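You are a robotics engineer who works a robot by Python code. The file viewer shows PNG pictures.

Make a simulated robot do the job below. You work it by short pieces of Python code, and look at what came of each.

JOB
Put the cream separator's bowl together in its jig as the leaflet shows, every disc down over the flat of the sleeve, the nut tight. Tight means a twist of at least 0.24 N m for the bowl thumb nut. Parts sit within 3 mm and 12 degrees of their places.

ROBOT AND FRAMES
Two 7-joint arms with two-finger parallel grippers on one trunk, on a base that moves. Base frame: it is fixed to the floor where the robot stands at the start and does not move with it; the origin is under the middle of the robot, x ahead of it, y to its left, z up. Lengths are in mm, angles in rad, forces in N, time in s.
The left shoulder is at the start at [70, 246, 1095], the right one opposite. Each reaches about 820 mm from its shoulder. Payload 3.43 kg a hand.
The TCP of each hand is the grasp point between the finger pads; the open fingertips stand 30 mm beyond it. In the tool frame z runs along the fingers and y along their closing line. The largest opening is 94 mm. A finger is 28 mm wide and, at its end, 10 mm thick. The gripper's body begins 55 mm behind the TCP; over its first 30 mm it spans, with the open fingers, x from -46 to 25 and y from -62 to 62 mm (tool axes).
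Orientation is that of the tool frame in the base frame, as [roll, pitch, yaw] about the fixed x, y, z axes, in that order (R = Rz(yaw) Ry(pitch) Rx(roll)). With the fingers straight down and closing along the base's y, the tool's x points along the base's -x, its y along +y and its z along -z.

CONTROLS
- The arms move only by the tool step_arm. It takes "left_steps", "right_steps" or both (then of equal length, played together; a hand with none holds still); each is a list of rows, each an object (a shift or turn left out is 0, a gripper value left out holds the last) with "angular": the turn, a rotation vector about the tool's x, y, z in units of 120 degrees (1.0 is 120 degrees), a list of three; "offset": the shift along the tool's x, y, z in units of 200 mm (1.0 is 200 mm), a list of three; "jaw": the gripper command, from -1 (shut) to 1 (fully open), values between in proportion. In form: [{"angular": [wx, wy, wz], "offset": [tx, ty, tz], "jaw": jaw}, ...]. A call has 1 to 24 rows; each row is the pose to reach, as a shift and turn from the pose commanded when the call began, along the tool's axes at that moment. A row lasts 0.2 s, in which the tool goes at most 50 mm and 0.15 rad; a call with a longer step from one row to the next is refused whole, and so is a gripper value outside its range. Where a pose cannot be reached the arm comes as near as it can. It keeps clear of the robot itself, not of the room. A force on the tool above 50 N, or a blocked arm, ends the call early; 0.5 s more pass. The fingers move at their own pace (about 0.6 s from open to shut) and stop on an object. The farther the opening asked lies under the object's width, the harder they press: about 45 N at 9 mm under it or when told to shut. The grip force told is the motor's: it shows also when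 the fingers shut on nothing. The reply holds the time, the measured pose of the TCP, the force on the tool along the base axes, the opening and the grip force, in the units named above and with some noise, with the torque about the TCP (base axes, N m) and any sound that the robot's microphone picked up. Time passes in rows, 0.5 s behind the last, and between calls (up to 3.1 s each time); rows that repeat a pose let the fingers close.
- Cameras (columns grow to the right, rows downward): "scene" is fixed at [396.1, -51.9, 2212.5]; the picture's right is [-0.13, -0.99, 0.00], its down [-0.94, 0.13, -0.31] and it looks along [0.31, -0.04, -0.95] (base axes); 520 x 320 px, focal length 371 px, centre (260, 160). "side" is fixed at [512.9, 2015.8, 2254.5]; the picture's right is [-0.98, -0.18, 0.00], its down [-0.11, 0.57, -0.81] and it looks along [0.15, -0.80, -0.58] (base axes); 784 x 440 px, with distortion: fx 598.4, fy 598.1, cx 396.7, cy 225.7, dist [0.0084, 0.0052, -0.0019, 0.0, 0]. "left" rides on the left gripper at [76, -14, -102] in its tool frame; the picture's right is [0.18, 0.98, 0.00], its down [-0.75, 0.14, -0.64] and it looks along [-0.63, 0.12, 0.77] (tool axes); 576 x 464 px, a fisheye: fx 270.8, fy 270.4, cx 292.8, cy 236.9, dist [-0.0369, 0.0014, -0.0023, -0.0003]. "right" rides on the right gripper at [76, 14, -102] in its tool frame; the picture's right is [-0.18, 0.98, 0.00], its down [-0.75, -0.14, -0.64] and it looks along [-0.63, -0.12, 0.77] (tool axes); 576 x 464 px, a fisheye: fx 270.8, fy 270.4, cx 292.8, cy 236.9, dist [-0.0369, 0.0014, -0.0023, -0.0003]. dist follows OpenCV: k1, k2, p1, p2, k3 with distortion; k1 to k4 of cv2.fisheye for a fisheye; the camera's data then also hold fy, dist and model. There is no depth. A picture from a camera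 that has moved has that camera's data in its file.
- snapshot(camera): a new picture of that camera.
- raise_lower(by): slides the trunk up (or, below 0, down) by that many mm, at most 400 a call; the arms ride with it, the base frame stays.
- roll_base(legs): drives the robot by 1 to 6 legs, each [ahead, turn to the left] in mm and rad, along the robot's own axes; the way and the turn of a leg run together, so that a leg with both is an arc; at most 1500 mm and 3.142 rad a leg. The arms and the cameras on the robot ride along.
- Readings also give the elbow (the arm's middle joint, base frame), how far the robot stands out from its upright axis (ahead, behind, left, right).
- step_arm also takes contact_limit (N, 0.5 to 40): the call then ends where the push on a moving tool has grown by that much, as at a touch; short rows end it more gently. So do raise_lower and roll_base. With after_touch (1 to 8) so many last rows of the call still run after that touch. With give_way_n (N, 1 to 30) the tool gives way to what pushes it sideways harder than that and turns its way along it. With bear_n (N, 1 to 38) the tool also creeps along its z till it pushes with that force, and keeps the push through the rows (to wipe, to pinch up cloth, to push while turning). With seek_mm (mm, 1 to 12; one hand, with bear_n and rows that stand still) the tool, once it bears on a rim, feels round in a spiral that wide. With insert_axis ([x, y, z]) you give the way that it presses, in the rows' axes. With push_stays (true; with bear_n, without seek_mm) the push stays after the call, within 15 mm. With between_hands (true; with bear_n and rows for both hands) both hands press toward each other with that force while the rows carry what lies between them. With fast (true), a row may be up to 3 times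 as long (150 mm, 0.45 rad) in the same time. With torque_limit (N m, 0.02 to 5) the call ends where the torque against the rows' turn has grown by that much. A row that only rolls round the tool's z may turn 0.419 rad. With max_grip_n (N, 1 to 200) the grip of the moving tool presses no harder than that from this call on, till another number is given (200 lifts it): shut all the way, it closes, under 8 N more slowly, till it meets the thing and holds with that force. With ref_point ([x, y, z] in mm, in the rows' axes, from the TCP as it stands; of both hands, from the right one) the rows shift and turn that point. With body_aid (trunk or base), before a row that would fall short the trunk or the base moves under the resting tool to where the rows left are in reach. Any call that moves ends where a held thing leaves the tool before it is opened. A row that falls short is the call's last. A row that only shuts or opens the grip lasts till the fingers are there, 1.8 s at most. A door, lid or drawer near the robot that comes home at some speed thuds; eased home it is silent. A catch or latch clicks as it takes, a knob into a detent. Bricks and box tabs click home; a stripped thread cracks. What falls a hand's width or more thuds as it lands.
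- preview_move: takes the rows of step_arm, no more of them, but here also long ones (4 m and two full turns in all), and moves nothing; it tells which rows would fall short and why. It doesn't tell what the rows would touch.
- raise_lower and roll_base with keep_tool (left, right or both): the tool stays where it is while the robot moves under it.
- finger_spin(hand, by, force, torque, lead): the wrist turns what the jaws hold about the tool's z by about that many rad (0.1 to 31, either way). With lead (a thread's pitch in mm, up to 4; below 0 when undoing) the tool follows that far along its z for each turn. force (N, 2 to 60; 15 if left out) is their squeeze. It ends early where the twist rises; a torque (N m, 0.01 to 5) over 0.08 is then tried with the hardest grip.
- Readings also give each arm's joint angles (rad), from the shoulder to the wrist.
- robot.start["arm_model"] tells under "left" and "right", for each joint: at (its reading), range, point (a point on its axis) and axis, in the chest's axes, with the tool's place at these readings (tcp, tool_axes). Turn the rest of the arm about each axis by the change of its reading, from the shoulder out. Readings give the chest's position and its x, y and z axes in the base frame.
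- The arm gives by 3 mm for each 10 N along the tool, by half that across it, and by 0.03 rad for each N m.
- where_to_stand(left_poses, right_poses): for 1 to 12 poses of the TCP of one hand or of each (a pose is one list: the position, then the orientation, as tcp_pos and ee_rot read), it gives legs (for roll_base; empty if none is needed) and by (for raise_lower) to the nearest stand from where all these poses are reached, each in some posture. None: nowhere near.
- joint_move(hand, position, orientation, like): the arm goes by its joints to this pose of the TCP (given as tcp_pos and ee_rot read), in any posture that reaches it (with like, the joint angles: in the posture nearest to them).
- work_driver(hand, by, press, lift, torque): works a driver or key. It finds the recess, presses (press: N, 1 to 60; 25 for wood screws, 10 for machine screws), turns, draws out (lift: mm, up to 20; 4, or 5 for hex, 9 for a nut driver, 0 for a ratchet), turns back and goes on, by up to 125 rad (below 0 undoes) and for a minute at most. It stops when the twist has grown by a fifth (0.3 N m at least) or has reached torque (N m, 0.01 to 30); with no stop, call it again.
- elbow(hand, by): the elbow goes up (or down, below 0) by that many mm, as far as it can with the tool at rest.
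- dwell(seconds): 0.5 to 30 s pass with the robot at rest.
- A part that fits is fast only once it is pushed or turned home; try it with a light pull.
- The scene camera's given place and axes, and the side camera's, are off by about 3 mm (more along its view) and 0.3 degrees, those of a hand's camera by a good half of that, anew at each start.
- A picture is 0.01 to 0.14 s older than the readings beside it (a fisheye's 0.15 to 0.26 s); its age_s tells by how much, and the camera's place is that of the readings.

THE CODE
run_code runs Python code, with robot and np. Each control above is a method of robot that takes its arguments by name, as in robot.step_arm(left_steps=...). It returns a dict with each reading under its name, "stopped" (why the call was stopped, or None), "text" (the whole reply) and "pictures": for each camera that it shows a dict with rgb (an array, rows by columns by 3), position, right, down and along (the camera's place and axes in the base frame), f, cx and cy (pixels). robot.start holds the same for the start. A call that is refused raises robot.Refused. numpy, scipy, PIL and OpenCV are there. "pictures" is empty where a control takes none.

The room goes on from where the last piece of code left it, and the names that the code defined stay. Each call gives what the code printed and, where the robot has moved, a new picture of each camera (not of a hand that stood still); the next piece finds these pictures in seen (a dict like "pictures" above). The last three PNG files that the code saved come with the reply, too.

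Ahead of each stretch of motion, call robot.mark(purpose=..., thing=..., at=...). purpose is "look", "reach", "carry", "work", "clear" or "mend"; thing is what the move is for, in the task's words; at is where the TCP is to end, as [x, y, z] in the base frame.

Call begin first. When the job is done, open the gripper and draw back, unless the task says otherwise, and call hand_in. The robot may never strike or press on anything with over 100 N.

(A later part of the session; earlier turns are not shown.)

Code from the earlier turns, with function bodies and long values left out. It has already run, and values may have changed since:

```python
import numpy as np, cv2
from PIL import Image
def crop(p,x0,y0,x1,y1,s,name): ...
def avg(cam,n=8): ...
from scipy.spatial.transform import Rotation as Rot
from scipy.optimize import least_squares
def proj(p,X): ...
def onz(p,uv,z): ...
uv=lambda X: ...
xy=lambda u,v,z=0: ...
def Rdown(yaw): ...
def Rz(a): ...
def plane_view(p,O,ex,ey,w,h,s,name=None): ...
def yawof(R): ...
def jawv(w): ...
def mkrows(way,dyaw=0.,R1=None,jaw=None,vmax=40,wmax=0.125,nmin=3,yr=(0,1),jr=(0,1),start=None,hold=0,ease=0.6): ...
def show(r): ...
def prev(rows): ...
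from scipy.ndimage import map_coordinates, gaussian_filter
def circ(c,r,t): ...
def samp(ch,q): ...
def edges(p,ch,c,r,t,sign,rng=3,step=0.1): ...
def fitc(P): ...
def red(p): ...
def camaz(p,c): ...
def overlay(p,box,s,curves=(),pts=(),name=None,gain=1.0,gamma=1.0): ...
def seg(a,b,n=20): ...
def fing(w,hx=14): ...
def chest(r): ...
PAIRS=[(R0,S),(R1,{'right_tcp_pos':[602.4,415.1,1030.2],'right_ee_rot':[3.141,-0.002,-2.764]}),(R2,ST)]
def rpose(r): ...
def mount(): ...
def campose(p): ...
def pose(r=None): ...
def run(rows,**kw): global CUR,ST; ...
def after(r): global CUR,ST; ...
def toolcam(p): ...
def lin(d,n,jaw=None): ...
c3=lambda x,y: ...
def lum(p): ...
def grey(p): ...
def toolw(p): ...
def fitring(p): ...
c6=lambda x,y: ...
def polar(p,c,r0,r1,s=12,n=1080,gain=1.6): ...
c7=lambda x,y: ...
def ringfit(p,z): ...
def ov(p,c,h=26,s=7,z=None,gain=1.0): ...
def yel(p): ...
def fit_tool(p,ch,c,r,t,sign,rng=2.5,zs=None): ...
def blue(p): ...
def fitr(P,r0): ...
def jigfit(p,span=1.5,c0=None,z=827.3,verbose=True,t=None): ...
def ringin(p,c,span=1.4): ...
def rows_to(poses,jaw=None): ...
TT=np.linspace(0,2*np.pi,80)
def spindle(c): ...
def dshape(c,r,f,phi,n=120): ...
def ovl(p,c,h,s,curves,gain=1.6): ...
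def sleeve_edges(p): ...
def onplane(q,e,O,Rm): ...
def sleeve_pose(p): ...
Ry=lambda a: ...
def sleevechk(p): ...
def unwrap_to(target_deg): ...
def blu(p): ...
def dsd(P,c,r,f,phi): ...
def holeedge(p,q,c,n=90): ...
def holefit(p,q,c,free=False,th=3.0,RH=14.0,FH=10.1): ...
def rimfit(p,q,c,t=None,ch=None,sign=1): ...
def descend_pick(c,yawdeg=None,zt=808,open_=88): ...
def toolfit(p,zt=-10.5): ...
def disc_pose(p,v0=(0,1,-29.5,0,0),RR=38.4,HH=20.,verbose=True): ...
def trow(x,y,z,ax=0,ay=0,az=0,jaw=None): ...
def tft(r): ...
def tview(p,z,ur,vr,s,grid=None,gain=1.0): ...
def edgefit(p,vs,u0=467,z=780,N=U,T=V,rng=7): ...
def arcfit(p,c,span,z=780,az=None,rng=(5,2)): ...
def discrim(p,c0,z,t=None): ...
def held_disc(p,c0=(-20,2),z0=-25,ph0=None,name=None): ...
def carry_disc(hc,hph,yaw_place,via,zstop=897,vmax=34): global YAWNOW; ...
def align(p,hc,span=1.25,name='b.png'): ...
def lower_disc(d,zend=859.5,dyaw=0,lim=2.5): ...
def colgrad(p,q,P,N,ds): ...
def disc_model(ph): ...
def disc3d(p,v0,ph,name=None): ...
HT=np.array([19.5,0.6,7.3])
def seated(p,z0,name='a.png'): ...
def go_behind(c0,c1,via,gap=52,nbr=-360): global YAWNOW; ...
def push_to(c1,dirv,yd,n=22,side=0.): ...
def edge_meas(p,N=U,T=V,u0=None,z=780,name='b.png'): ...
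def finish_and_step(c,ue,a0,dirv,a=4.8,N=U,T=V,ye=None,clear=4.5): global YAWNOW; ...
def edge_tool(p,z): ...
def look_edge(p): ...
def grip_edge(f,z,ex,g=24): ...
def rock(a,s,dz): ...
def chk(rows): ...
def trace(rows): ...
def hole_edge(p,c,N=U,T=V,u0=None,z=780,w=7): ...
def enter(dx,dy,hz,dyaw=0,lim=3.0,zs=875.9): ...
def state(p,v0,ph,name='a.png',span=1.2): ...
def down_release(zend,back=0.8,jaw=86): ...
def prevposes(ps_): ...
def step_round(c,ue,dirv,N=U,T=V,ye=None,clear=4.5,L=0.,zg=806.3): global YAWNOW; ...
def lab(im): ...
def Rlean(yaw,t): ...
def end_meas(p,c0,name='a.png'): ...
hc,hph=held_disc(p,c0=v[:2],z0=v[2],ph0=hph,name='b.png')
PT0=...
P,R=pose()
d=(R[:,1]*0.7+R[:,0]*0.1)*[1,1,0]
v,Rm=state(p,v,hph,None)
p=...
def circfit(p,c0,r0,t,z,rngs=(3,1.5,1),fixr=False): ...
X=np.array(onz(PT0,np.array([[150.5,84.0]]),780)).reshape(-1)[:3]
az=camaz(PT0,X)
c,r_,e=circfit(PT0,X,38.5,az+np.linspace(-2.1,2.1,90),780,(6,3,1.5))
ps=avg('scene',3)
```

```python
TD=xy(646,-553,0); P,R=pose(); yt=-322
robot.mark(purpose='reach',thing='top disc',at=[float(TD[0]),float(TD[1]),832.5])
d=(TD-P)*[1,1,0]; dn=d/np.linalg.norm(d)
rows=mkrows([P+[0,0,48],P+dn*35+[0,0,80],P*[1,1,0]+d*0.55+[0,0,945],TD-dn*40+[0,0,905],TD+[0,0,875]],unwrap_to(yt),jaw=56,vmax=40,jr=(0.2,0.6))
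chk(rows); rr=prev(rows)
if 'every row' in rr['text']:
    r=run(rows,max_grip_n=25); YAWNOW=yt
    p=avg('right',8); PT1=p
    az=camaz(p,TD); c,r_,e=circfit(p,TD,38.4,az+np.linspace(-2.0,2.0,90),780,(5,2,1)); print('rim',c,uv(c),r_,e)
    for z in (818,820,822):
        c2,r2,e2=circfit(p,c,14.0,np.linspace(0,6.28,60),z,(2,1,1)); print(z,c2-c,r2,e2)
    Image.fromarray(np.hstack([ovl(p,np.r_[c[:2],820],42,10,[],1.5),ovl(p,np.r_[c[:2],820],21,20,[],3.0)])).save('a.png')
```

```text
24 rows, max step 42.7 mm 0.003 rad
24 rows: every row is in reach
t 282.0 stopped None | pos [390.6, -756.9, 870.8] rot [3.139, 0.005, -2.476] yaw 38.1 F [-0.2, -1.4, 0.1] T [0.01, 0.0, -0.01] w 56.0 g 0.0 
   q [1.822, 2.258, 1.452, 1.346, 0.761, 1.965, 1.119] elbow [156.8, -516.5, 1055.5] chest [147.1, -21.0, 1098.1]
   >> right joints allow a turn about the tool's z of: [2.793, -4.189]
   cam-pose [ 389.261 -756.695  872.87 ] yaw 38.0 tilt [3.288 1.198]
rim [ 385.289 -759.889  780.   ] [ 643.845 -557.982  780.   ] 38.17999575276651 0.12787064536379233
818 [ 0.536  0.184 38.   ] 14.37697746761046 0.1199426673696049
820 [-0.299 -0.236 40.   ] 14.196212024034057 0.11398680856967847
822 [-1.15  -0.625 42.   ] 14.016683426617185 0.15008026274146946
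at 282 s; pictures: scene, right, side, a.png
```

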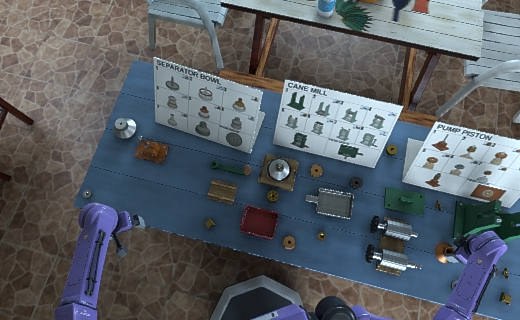

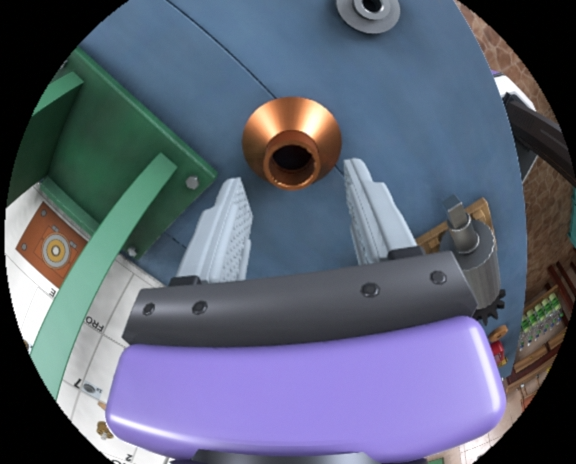

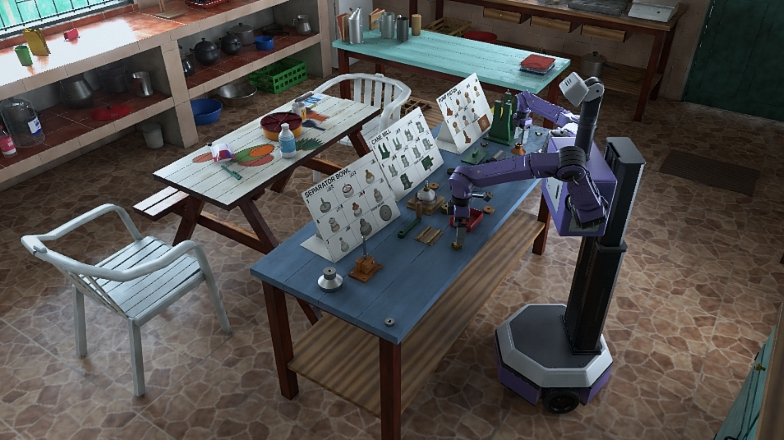

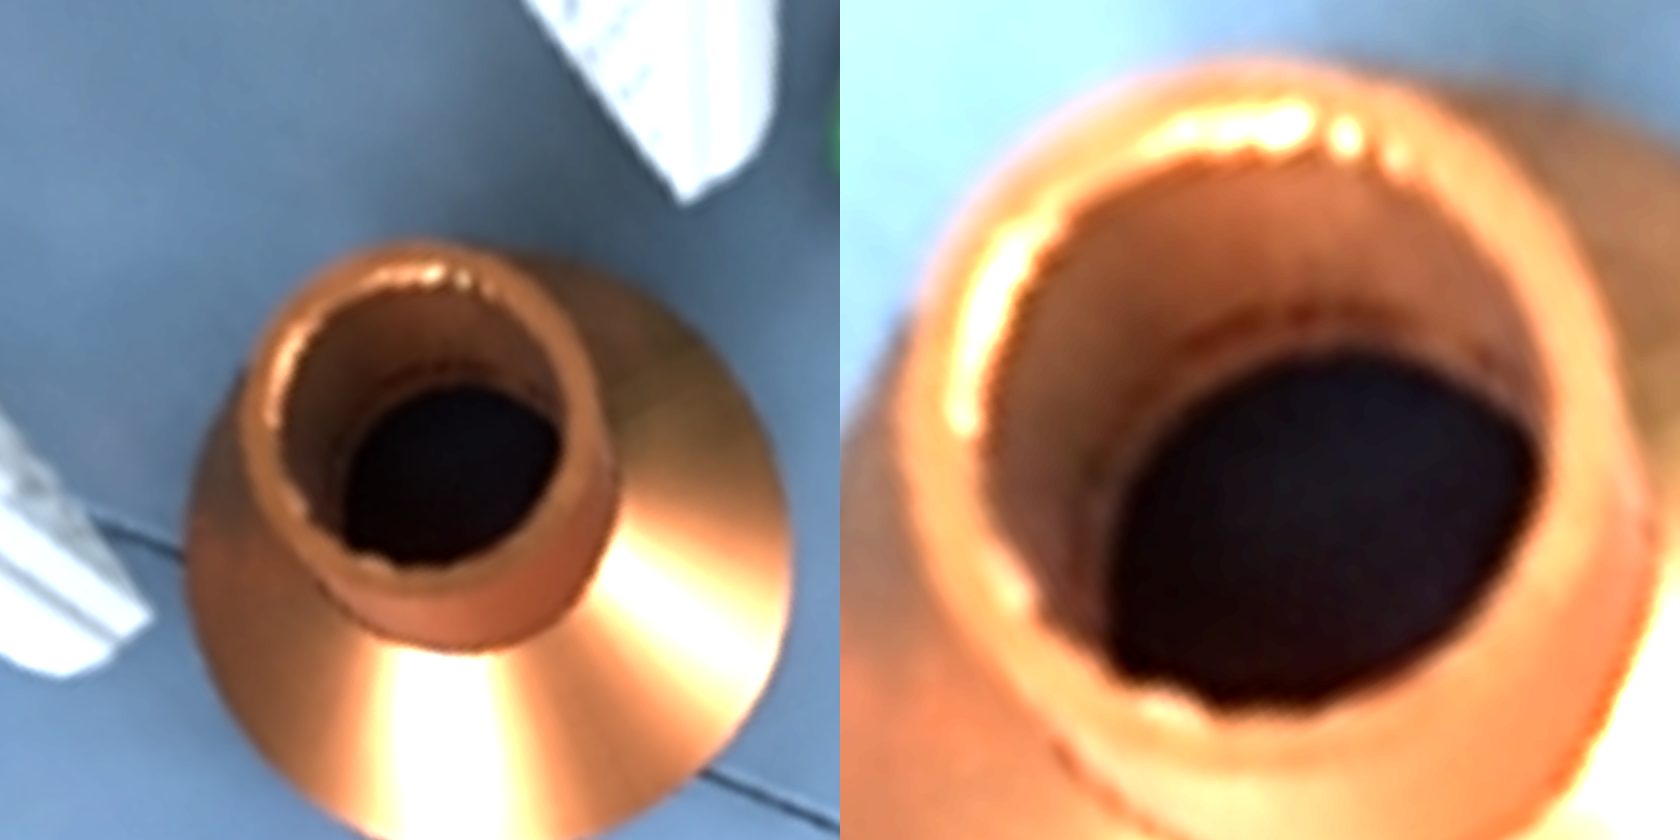

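```python
c1=np.r_[c[:2],797.]; c0_=np.array([388.07,-755.67,797.])
ims=[]
for pp,cc in ((PT1,c1),(PT0,c0_)):
    ims.append(np.vstack([ovl(pp,cc,24,14,[circ(cc,14,TT)],2.5),ovl(pp,cc,24,14,[],4.0)]))
Image.fromarray(np.hstack(ims)).save('a.png')
print([ (i,np.round(pp['position'])) for i,(pp,rr) in enumerate(PAIRS) if np.linalg.norm(pp['position'][:2]-c1[:2])<450])
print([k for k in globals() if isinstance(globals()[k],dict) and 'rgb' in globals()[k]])
```

```text
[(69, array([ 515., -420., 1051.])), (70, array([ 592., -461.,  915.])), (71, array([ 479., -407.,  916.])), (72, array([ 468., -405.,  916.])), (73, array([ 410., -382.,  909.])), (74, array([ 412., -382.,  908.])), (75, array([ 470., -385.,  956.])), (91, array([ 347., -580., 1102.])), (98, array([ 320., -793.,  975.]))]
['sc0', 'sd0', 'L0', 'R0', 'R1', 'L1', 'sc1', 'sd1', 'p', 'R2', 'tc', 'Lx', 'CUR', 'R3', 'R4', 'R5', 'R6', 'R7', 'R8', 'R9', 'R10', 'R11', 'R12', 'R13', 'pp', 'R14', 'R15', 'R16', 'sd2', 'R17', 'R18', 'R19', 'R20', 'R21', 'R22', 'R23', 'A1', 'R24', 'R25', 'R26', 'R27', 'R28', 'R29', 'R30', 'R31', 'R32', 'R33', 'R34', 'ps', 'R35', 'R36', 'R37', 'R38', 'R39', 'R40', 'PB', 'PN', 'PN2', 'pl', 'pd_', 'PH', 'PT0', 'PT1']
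at 282 s; pictures: a.png
```

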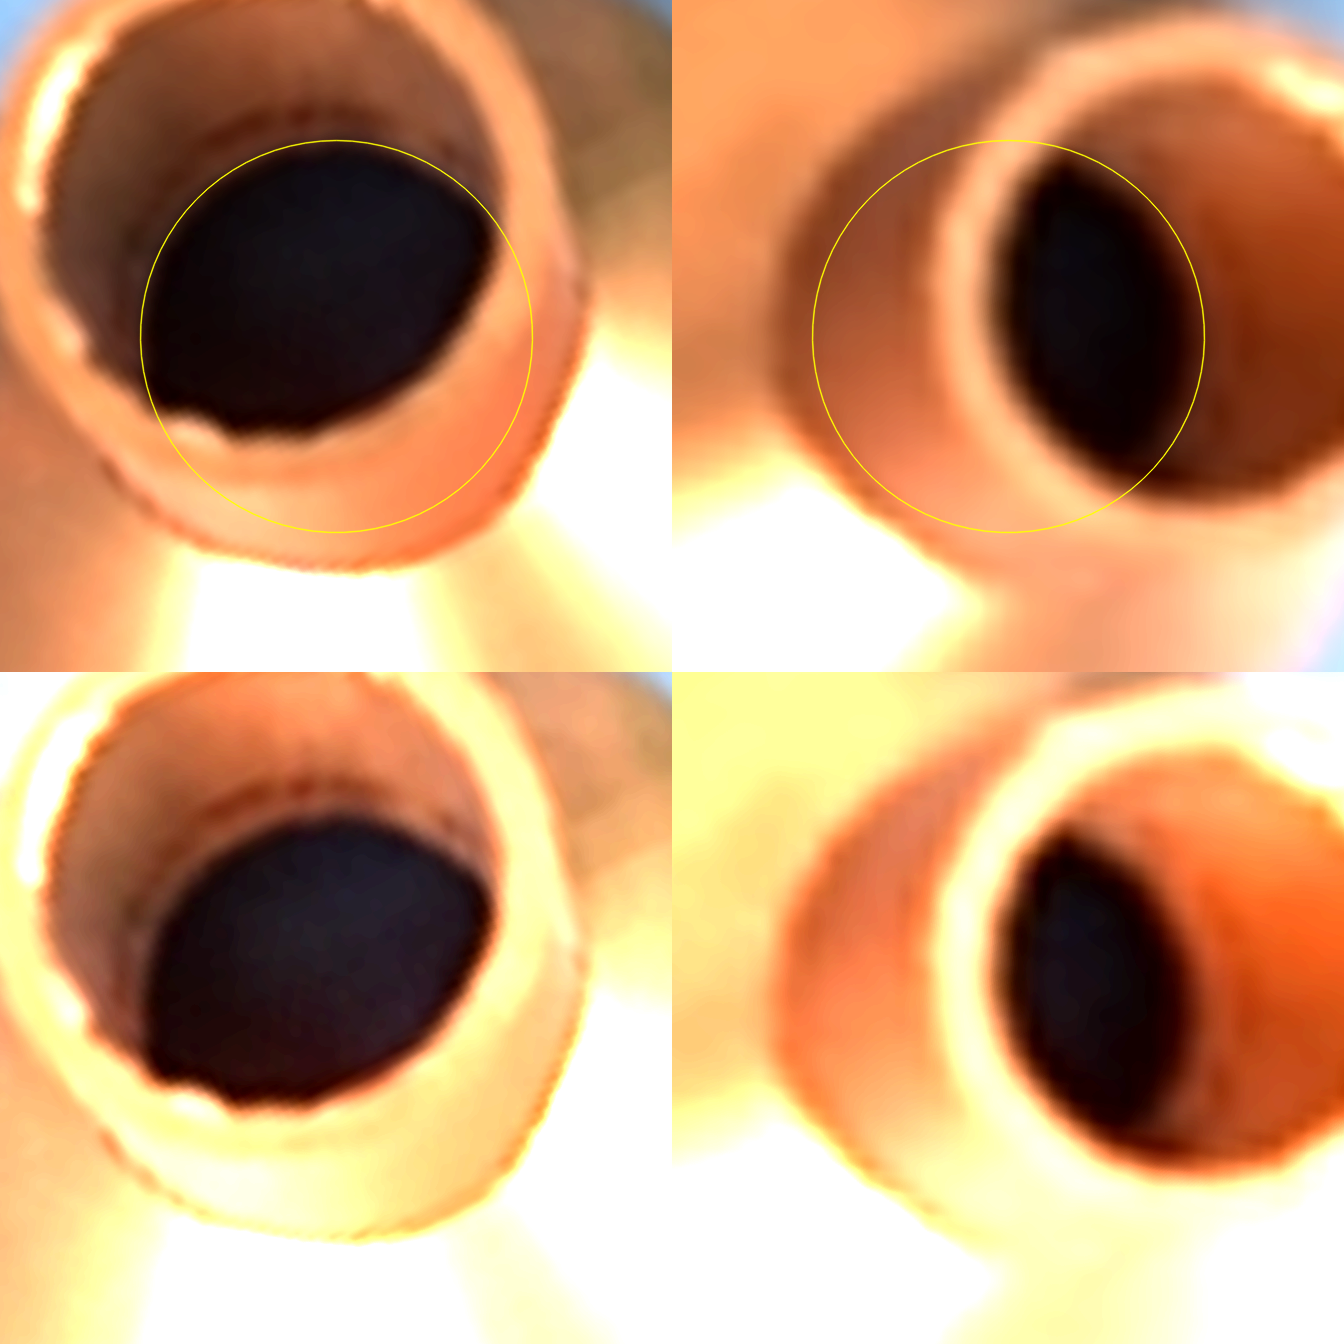

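```python
P,R=pose(); G=np.r_[((c+c2*0+np.array([0,0,0]))-R[:,1]*1.3)[:2],833.3]; Rg=Rdown(np.deg2rad(yt))
seq=[np.r_[(P*(1-g)+G*g)[:2],P[2]+(G[2]-P[2])*h] for g,h in ((0.4,0.15),(0.85,0.45),(1,0.75),(1,0.93),(1,1))]
rows=rows_to([(X,Rg) for X in seq])
for x,w in zip(rows,(56,54,51,48,46)): x['jaw']=jawv(w)
rows+=[dict(rows[-1],jaw=jawv(20))]*2
r=run(rows,max_grip_n=25)
p=avg('right',8); q=toolw(p)
z0=819.5-pose()[0][2]
cr,rr_,e=circfit(q,(0,1.3),38.3,np.pi+np.linspace(-0.9,0.9,50),z0-39.5,(3,1.5,1),fixr=True); print('rim',cr,e)
for dz in (-1,0,1):
    ct,rt,e=circfit(q,(0,1.3),14.1,np.linspace(0,6.28,70),z0+dz,(2,1,0.8)); print('top',ct,rt,e)
ct,rt,e=circfit(q,(0,1.3),14.1,np.linspace(0,6.28,70),z0,(2,1,0.8))
overlay(q,(200,70,380,260),5,[circ(ct,rt,TT),circ(cr,38.3,TT),circ(ct,17.5,TT)],name='a.png')
```

```text
t 284.5 stopped None | pos [388.3, -762.5, 831.2] rot [3.14, 0.003, -2.481] yaw 37.8 F [-0.1, -0.6, 1.3] T [0.0, 0.03, 0.0] w 32.8 g 21.5 
   q [1.911, 2.258, 1.335, 1.292, 0.764, 1.874, 1.134] elbow [160.8, -514.3, 1034.9] chest [147.1, -20.7, 1098.1]
   >> right joints allow a turn about the tool's z of: [2.793, -4.189]
   cam-pose [ 386.985 -763.862  832.199] yaw 38.0 tilt [1.192 3.215]
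rim [  3.16    1.21  -52.199] 0.10076010505984812
top [  0.432   2.245 -13.699] 13.912303775102387 0.29725413981857685
top [ -0.268   2.256 -12.699] 13.773772981189616 0.26359256028355915
top [  3.299   1.515 -11.699] 14.55594111056988 0.14560789413802322
at 285 s; pictures: scene, right, side, a.png
```

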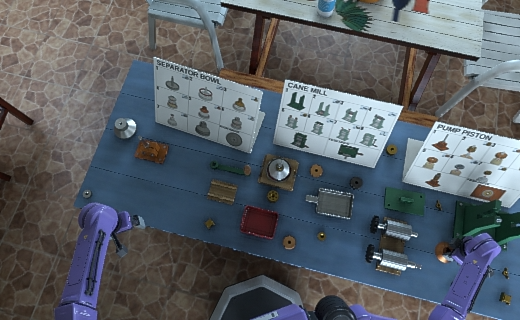

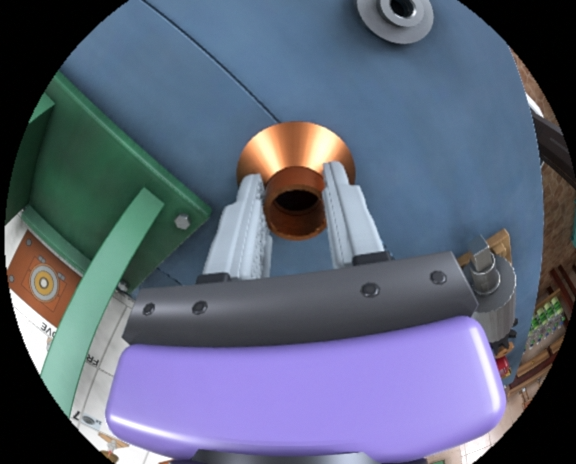

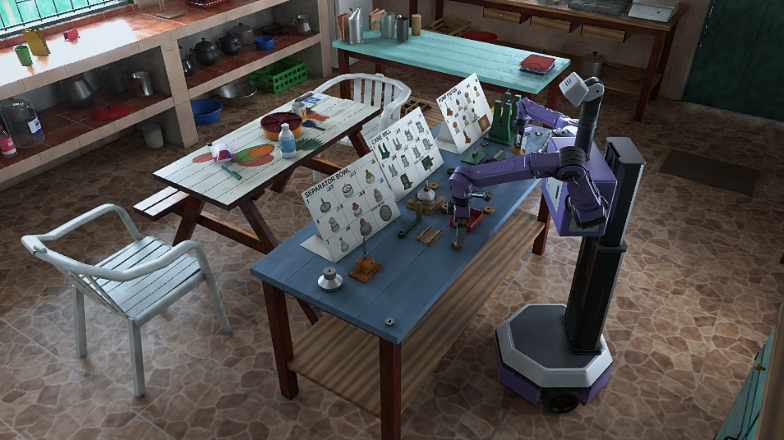

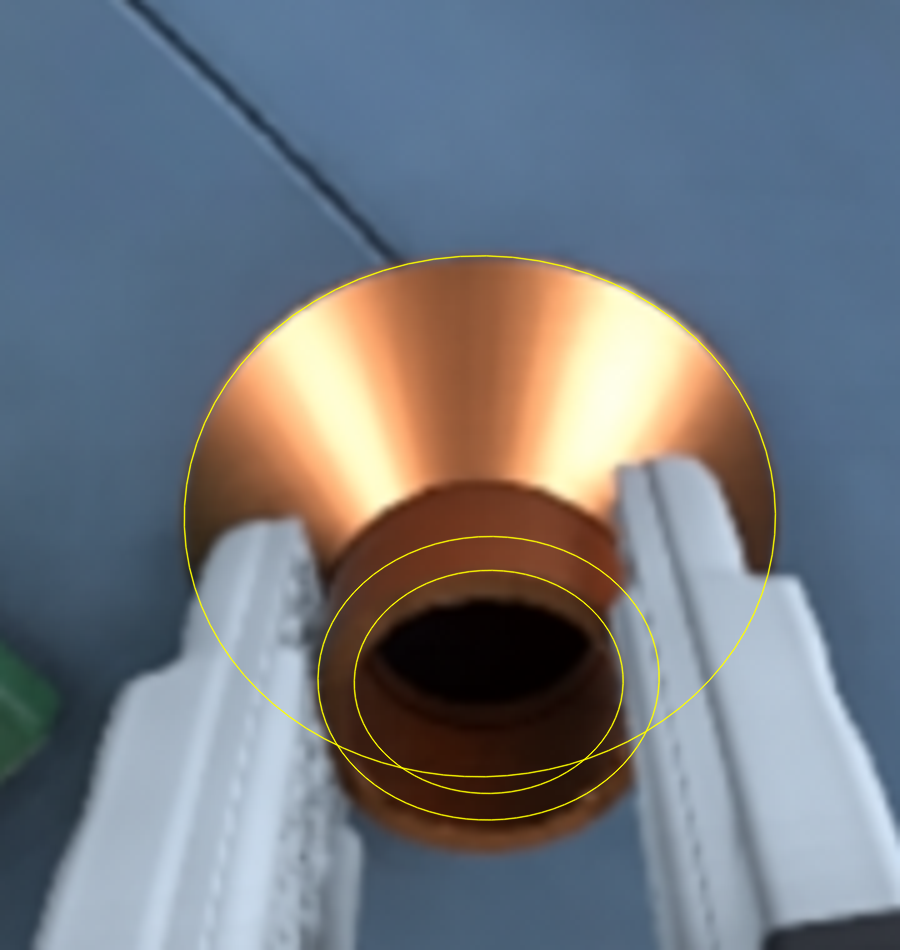

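```python
tc_=np.array([3.2,1.3]); yt=-322; Rg=Rdown(np.deg2rad(yt)); P,R=pose()
T=np.array([780.3,-184.3,0])-Rg@np.array([-tc_[0],tc_[1],0])
robot.mark(purpose='carry',thing='top disc',at=[float(T[0]),float(T[1]),898.0])
d=(T-P)*[1,1,0]; dn=d/np.linalg.norm(d)
rows=mkrows([P+[0,0,40],P+dn*45+[0,0,95],P*[1,1,0]+d*0.5+[0,0,965],T-dn*28+[0,0,975],T+[0,0,966],T+[0,0,945]],unwrap_to(yt),vmax=40)
chk(rows); rr=prev(rows)
def top3d(p,v0,name=None):
    q=toolw(p); v=np.array(v0,float); parts=[]
    def arc(r_,z,t): n=np.stack([np.cos(t),np.sin(t),0*t],1); return r_*n+[0,0,z],n
    parts=[arc(38.3,0,np.pi+np.linspace(-1.35,1.35,50)),arc(RTI,HT,np.linspace(0,6.28,44)),arc(RTO,HT,np.linspace(-0.75,0.75,14))]
    M=np.vstack([a for a,b in parts]); N=np.vstack([b for a,b in parts])
    for rg in (2.0,1.2,0.8,0.7):
        Rm=Rot.from_rotvec([v[3],v[4],0]).as_matrix(); P=M@Rm.T+v[:3]; Nn=N@Rm.T; ds=np.arange(-rg,rg+.01,0.1)
        g=colgrad(p,q,P,Nn,ds); k=g.argmax(0); w=np.minimum(g.max(0)/np.median(g.max(0)),1.0)*((k>0)&(k<len(ds)-1))
        e=proj(q,P+ds[k][:,None]*Nn); tn=proj(q,P+np.cross(Rm[:,2],Nn)*0.3)-proj(q,P); tn/=np.linalg.norm(tn,axis=1)[:,None]; n2=np.stack([tn[:,1],-tn[:,0]],1)
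        f=lambda v:np.r_[w*((proj(q,M@Rot.from_rotvec([v[3],v[4],0]).as_matrix().T+v[:3])-e)*n2).sum(1),0.3*(v[2]-v0[2])]
        s=least_squares(f,v,loss='cauchy',f_scale=0.4); v=s.x
    Rm=Rot.from_rotvec([v[3],v[4],0]).as_matrix(); print('top disc rim',v[:3],'tilt',v[3:]*1000,'bore bottom',v[:3]+17*Rm[:,2],'res %.2f'%np.median(abs(s.fun)))
    if name: overlay(q,(210,90,380,270),6,[C@Rm.T+v[:3] for C in (circ([0,0,0],38.3,TT),circ([0,0,HT],RTI,TT),circ([0,0,HT],RTO,TT),circ([0,0,17],13.95,TT))],name=name)
    return v,Rm
RTI,RTO,HT=14.4,17.5,40.0
v,Rm=top3d(p,[3.2,1.3,-52.2,0,0],'b.png')
if 'every row' in rr['text']:
    r=run(rows); p=avg('right',8); v,Rm=top3d(p,v,'a.png')
    P,R=pose(); Rw=R@np.diag([-1,1,-1.]); jc=jigfit(p,1.2); h=P+Rw@(v[:3]+17*Rm[:,2]); print(h,'off tool',R[:2,:2].T@(h-jc)[:2])
```

```text
24 rows, max step 42.9 mm 0.000 rad
24 rows: every row is in reach
top disc rim [  2.875   1.358 -50.748] tilt [-2.561 -6.834] bore bottom [  2.759   1.401 -33.749] res 0.16
t 289.8 stopped None | pos [779.7, -183.7, 940.3] rot [-3.139, 0.0, -2.478] yaw 38.0 F [0.4, 0.1, -1.1] T [0.0, -0.03, -0.03] w 32.6 g 26.5 
   q [1.731, 0.801, 1.426, 1.368, 1.073, 1.902, 2.62] elbow [512.5, -386.7, 1129.1] chest [146.2, -18.5, 1099.3]
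   >> right joints allow a turn about the tool's z of: [0.349, -5.585]
   cam-pose [ 779.608 -184.083  940.628] yaw 38.0 tilt [ 0.353 -2.68 ]
top disc rim [  3.136   1.2   -50.454] tilt [ -7.896 -26.298] bore bottom [  2.689   1.334 -33.46 ] res 0.16
jig free (array([ 777.845, -185.994,   47.419]), np.float64(0.23767668278766152)) fixed r [ 780.591 -184.52   827.3  ]
[ 780.919 -181.467  907.161] off tool [-2.137  2.205]
at 290 s; pictures: scene, right, side, b.png, a.png
```

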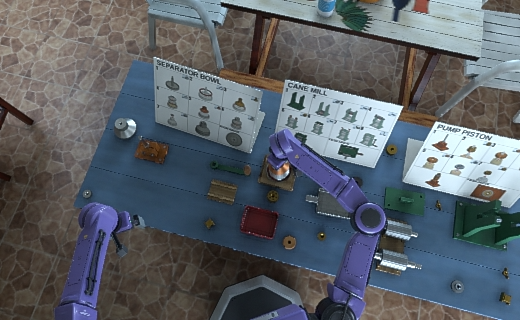

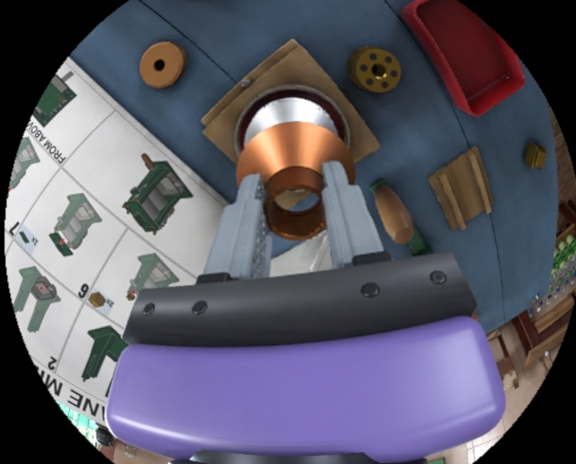

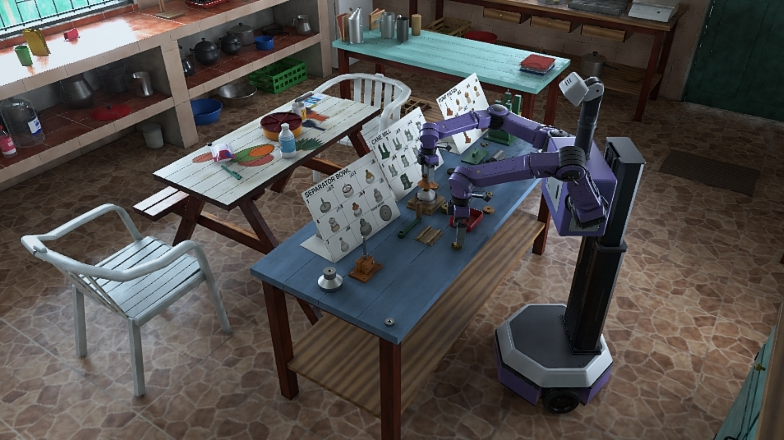

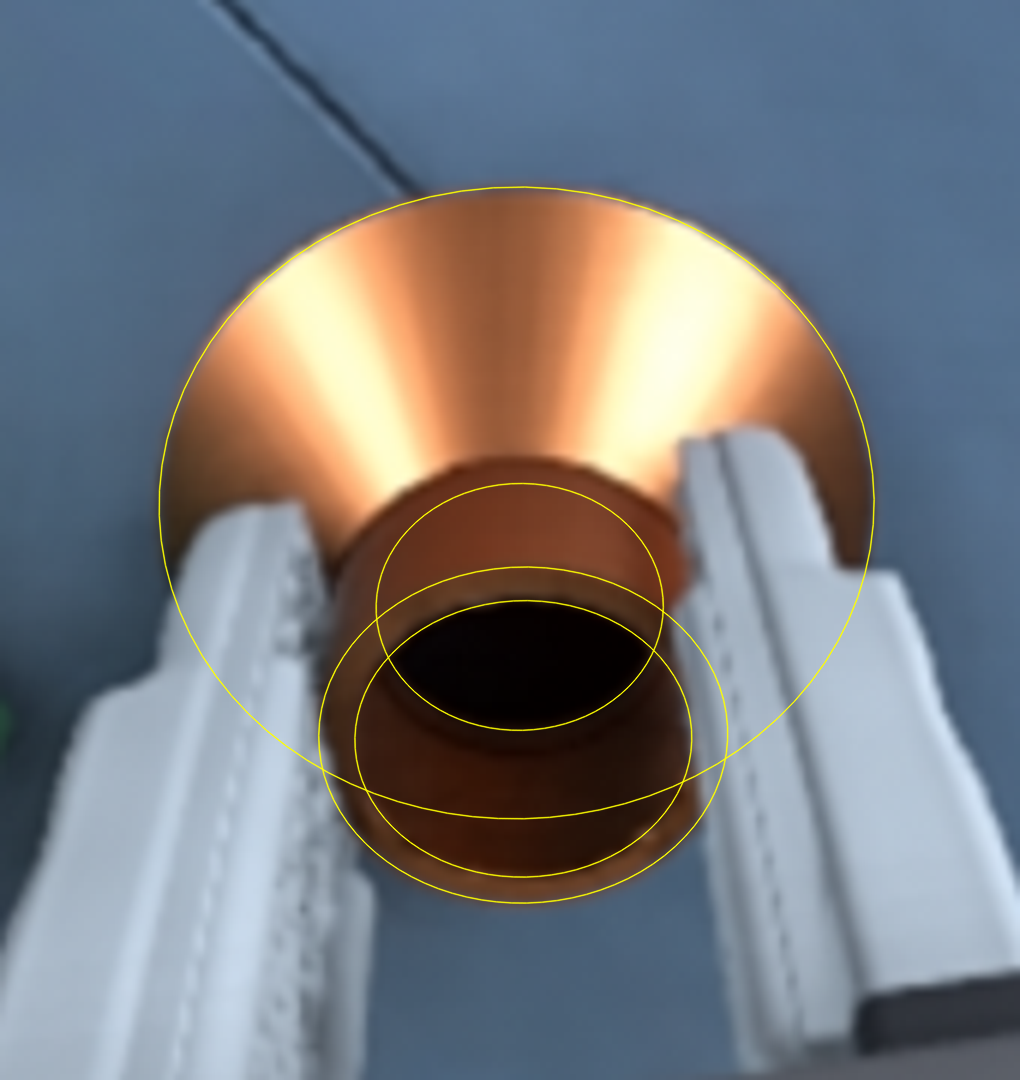

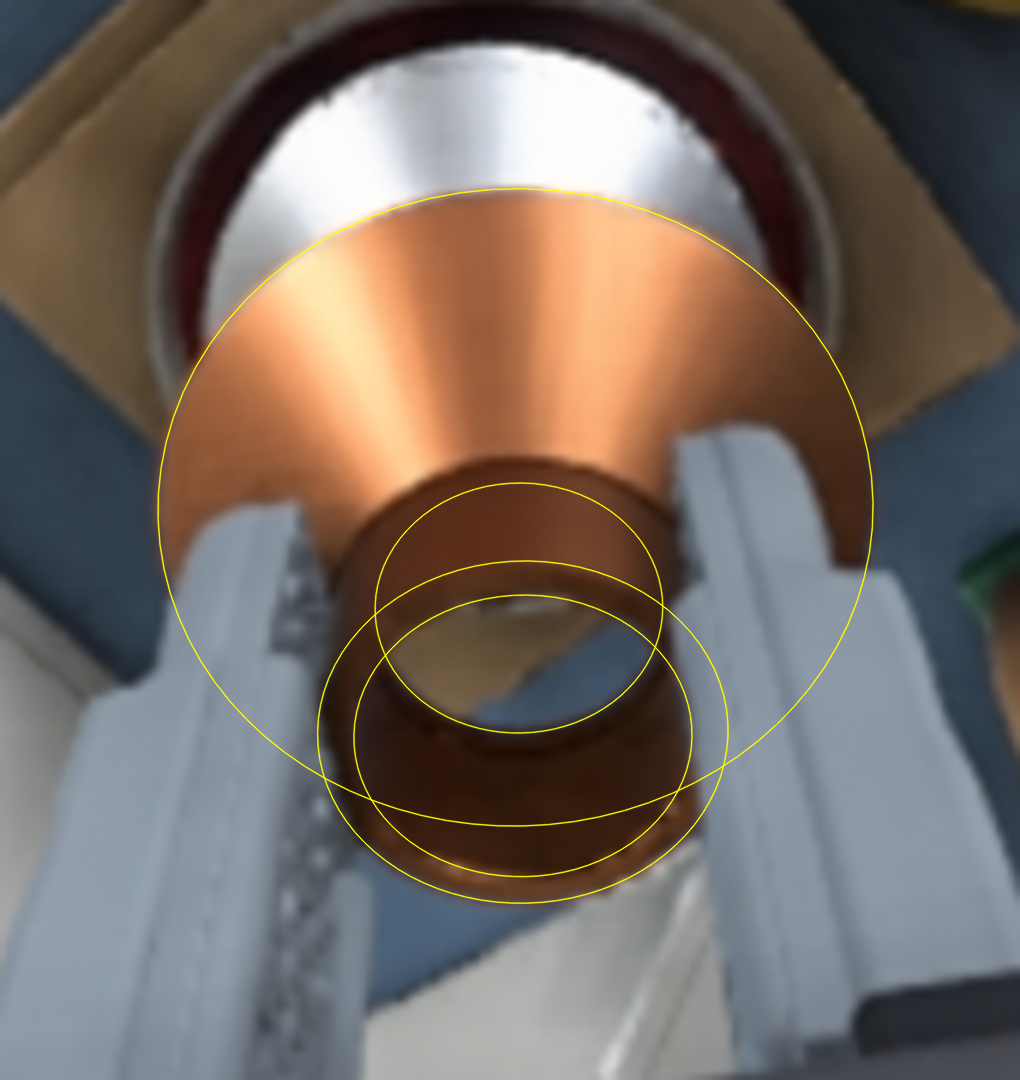

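```python
def jigfit2(p,span=1.2,c0=(781,-184.5),verbose=True):
    c=np.array([*c0[:2],827.3]); t=camaz(p,c)+np.linspace(-span,span,80); Nn=np.stack([np.cos(t),np.sin(t),0*t],1)
    G=np.sqrt(p['rgb'][...,2].astype(float)+5)
    for rg in (3.0,1.5,1.0):
        ds=np.arange(-rg,rg+.01,0.1); val=lambda r0:np.stack([samp(G,proj(p,c+(r0+d_)*Nn)) for d_ in ds])
        go=-np.gradient(gaussian_filter(val(49.7),(2,1)),axis=0); gi=np.gradient(gaussian_filter(val(46.8),(2,1)),axis=0)
        Qo=c+(49.7+ds[go.argmax(0)])[:,None]*Nn; Qi=c+(46.8+ds[gi.argmax(0)])[:,None]*Nn; Qm=(Qo+Qi)/2
        s=least_squares(lambda w:np.hypot(Qm[:,0]-w[0],Qm[:,1]-w[1])-48.25,c[:2],loss='cauchy',f_scale=0.2); c[:2]=s.x
    if verbose: print('jig2',c,'res %.2f'%np.median(abs(s.fun)),'width %.2f'%np.median(np.linalg.norm(Qo-Qi,axis=1)))
    return c
for k in (94,95,96,97):
    pp=PAIRS[k][0]; Pk,Rk=campose(pp); a_=jigfit(pp,1.2,verbose=False); b_=jigfit2(pp,1.2); print(k,Pk,'jig2-jig in tool',Rk[:2,:2].T@(b_-a_)[:2])
jc=jigfit2(p,1.45); print('off tool',R[:2,:2].T@(h-jc)[:2])
jc=jigfit2(p,1.2); print('off tool',R[:2,:2].T@(h-jc)[:2])
```

```text
jig2 [ 780.665 -183.704  827.3  ] res 0.10 width 2.30
94 [ 794.977 -173.455  880.938] jig2-jig in tool [0.757 0.205]
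jig2 [ 780.904 -184.479  827.3  ] res 0.06 width 2.20
95 [ 794.581 -174.259  876.086] jig2-jig in tool [0.771 0.134]
jig2 [ 779.785 -183.608  827.3  ] res 0.09 width 2.20
96 [ 794.705 -172.654  867.465] jig2-jig in tool [0.843 0.201]
jig2 [ 780.493 -184.152  827.3  ] res 0.10 width 2.20
97 [ 795.578 -173.243  867.244] jig2-jig in tool [0.751 0.183]
jig2 [ 780.581 -184.51   827.3  ] res 0.16 width 2.80
off tool [-2.138  2.191]
jig2 [ 780.516 -184.487  827.3  ] res 0.15 width 3.10
off tool [-2.175  2.133]
at 290 s; pictures: none, as the robot has not moved
```

```python
P,R=pose(); d=(R[:,0]*2.9-R[:,1]*2.3)*[1,1,0]; Rg=Rdown(np.deg2rad(yt))
r=run(rows_to([(np.r_[(P+d*g)[:2],z],Rg) for g,z in ((0.35,938),(0.8,932),(1,925),(1,919),(1,915),(1,913.8))]))
p=avg('right',8); v,Rm=top3d(p,[2.9,1.35,-50.7,0,0],'a.png')
def topalign(p,v,Rm):
    P,R=pose(); Rw=R@np.diag([-1,1,-1.]); jc=jigfit2(p,1.2); h=P+Rw@(v[:3]+17*Rm[:,2]); print(h,'off tool',R[:2,:2].T@(h-jc)[:2])
    Y=np.r_[h[:2],905.4]; ct,rt,e=circfit(p,jc,3.8,np.linspace(0,6.28,40),905.4,(2,1,0.7),fixr=True); print('thread',ct,e,'hole-thread in tool',R[:2,:2].T@(h-ct)[:2])
    Image.fromarray(np.hstack([ovl(p,Y,18,20,[circ(Y,3.8,TT)],2.0),ovl(p,Y,18,20,[circ(ct,3.8,TT)],3.0)])).save('b.png'); return h,jc,ct
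h,jc,ct=topalign(p,v,Rm)
```

```text
t 291.3 stopped None | pos [778.9, -186.8, 916.0] rot [-3.141, 0.0, -2.48] yaw 37.9 F [0.2, -0.7, 0.4] T [0.01, -0.03, -0.02] w 32.6 g 26.6 
   q [1.682, 0.815, 1.428, 1.384, 1.072, 1.847, 2.649] elbow [515.2, -389.2, 1118.1] chest [146.1, -18.4, 1099.3]
   >> right joints allow a turn about the tool's z of: [0.349, -5.585]
   cam-pose [ 776.5   -186.538  917.373] yaw 38.0 tilt [ 0.301 -1.315]
top disc rim [  3.054   1.416 -50.685] tilt [ -2.038 -17.214] bore bottom [  2.762   1.45  -33.687] res 0.22
jig2 [ 779.745 -183.933  827.3  ] res 0.11 width 3.40
[ 777.795 -183.74   883.683] off tool [1.419 1.352]
thread [ 781.315 -183.672  905.4  ] 0.2541643574465082 hole-thread in tool [2.817 2.112]
at 291 s; pictures: scene, right, side, a.png, b.png
```

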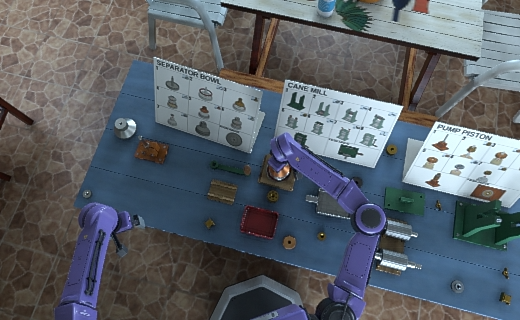

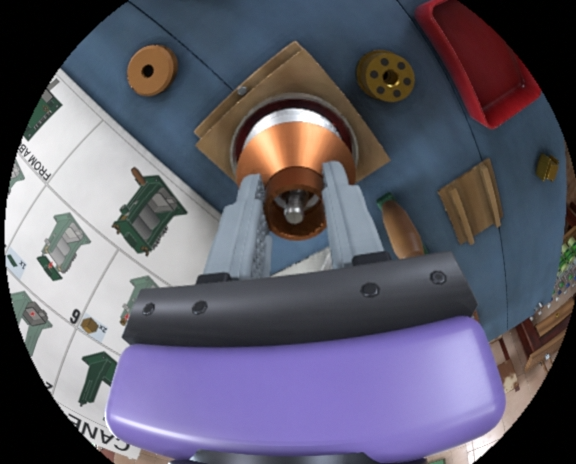

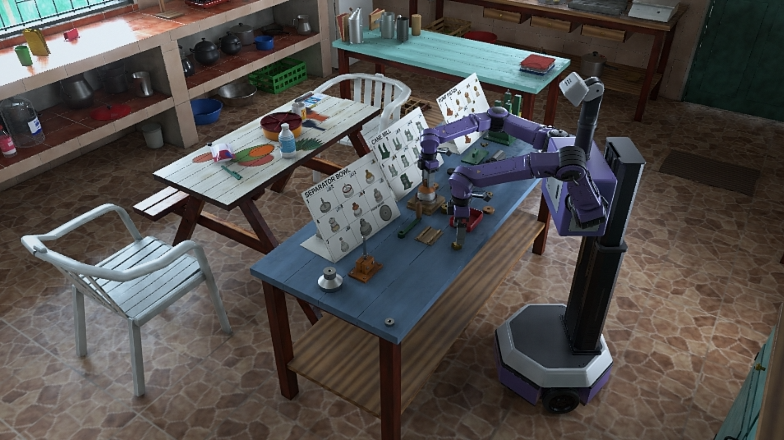

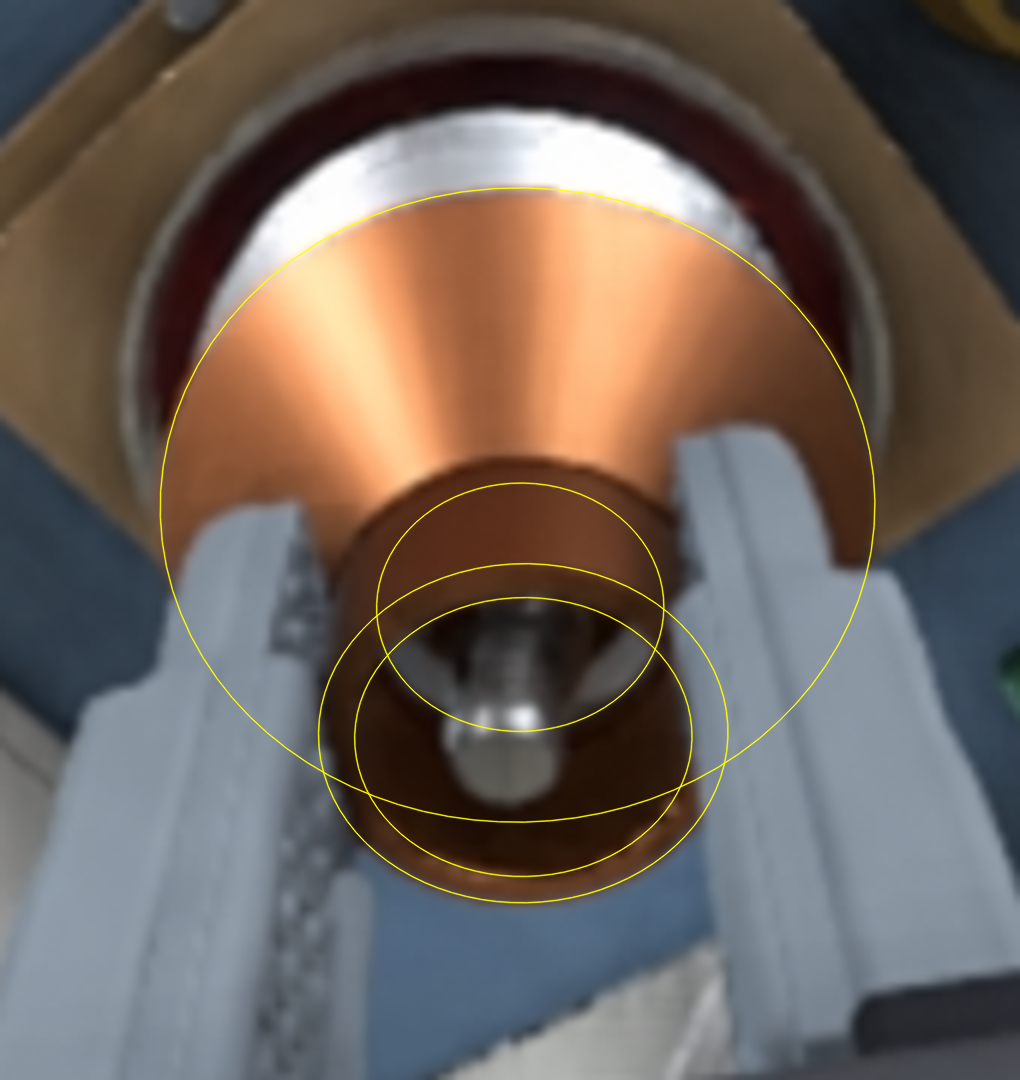

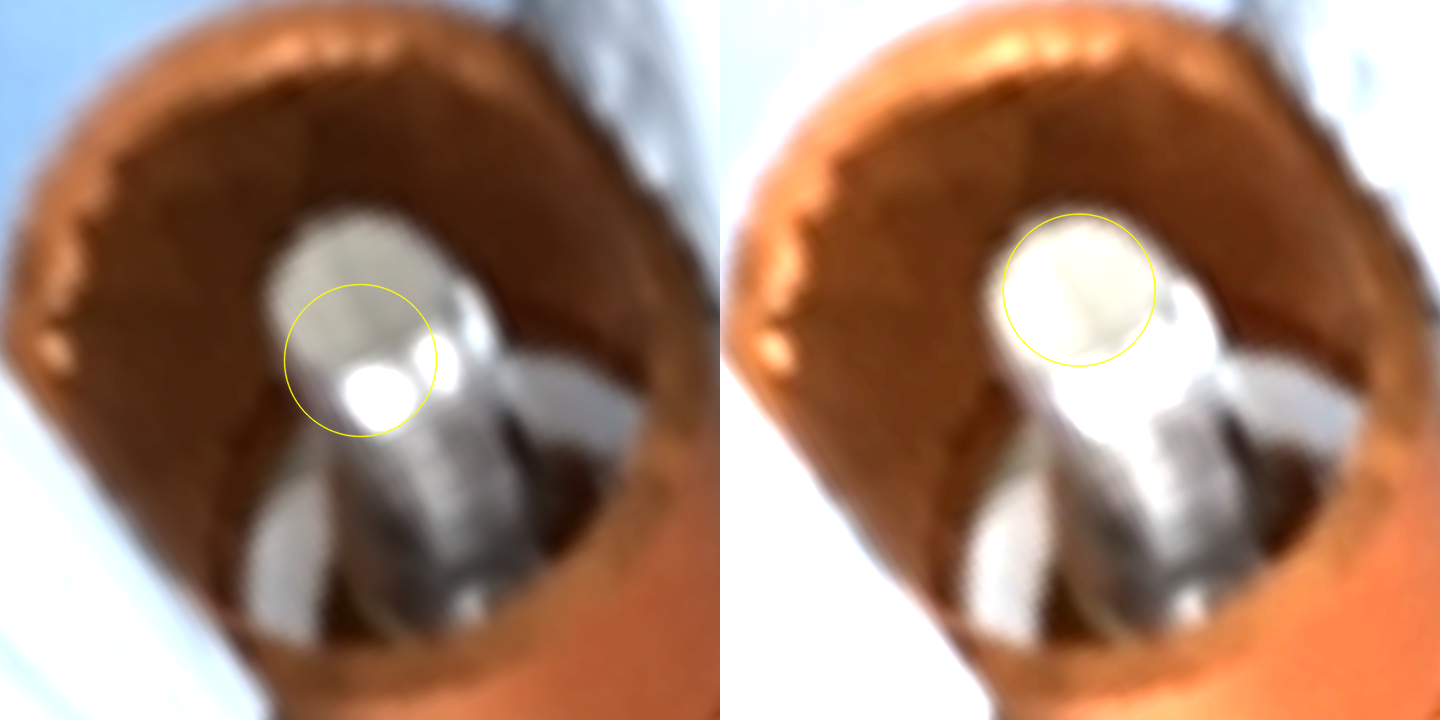

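```python
P,R=pose(); d=(R[:,0]*-1.2-R[:,1]*1.65)*[1,1,0]
r=run(rows_to([(P+d*g+[0,0,-dz],R) for g,dz in ((0.6,0.6),(1,2),(1,3.8),(1,5.5),(1,7),(1,8.5),(1,10),(1,12))]),contact_limit=3)
p=avg('right',8); v,Rm=top3d(p,[2.9,1.35,-50.7,0,0],'a.png'); h,jc,ct=topalign(p,v,Rm); print(tft(r))
```

```text
t 293.1 stopped stopped in row 7 (right hand): the force on the tool changed by as much as was asked; the commanded pose now lies on the row's line, as far along as the tool got | pos [779.8, -186.3, 910.9] rot [-3.141, -0.002, -2.479] yaw 38.0 F [-0.5, 0.1, -0.1] T [0.03, -0.01, -0.03] w 32.6 g 27.2 
   q [1.674, 0.812, 1.426, 1.377, 1.075, 1.834, 2.649] elbow [515.7, -390.4, 1116.3] chest [146.0, -18.3, 1099.2]
   >> right joints allow a turn about the tool's z of: [0.349, -5.585]
   >> stopped in row 7 (right hand): the force on the tool changed by as much as was asked; the commanded pose now lies on the row's line, as far along as the tool got
   cam-pose [ 779.861 -186.849  911.909] yaw 38.0 tilt [-1.594 -2.254]
top disc rim [  3.005   1.467 -50.283] tilt [ -0.386 -21.755] bore bottom [  2.636   1.473 -33.287] res 0.19
jig2 [ 781.482 -184.037  827.3  ] res 0.08 width 3.40
[ 780.976 -184.14   878.614] off tool [0.462 0.23 ]
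thread [ 783.502 -183.162  905.4  ] 0.27962131617898445 hole-thread in tool [2.592 0.787]
(array([0.332, 0.387, 0.101]), array([-0.018, -0.026,  0.03 ]))
at 293 s; pictures: scene, right, side, a.png, b.png
```

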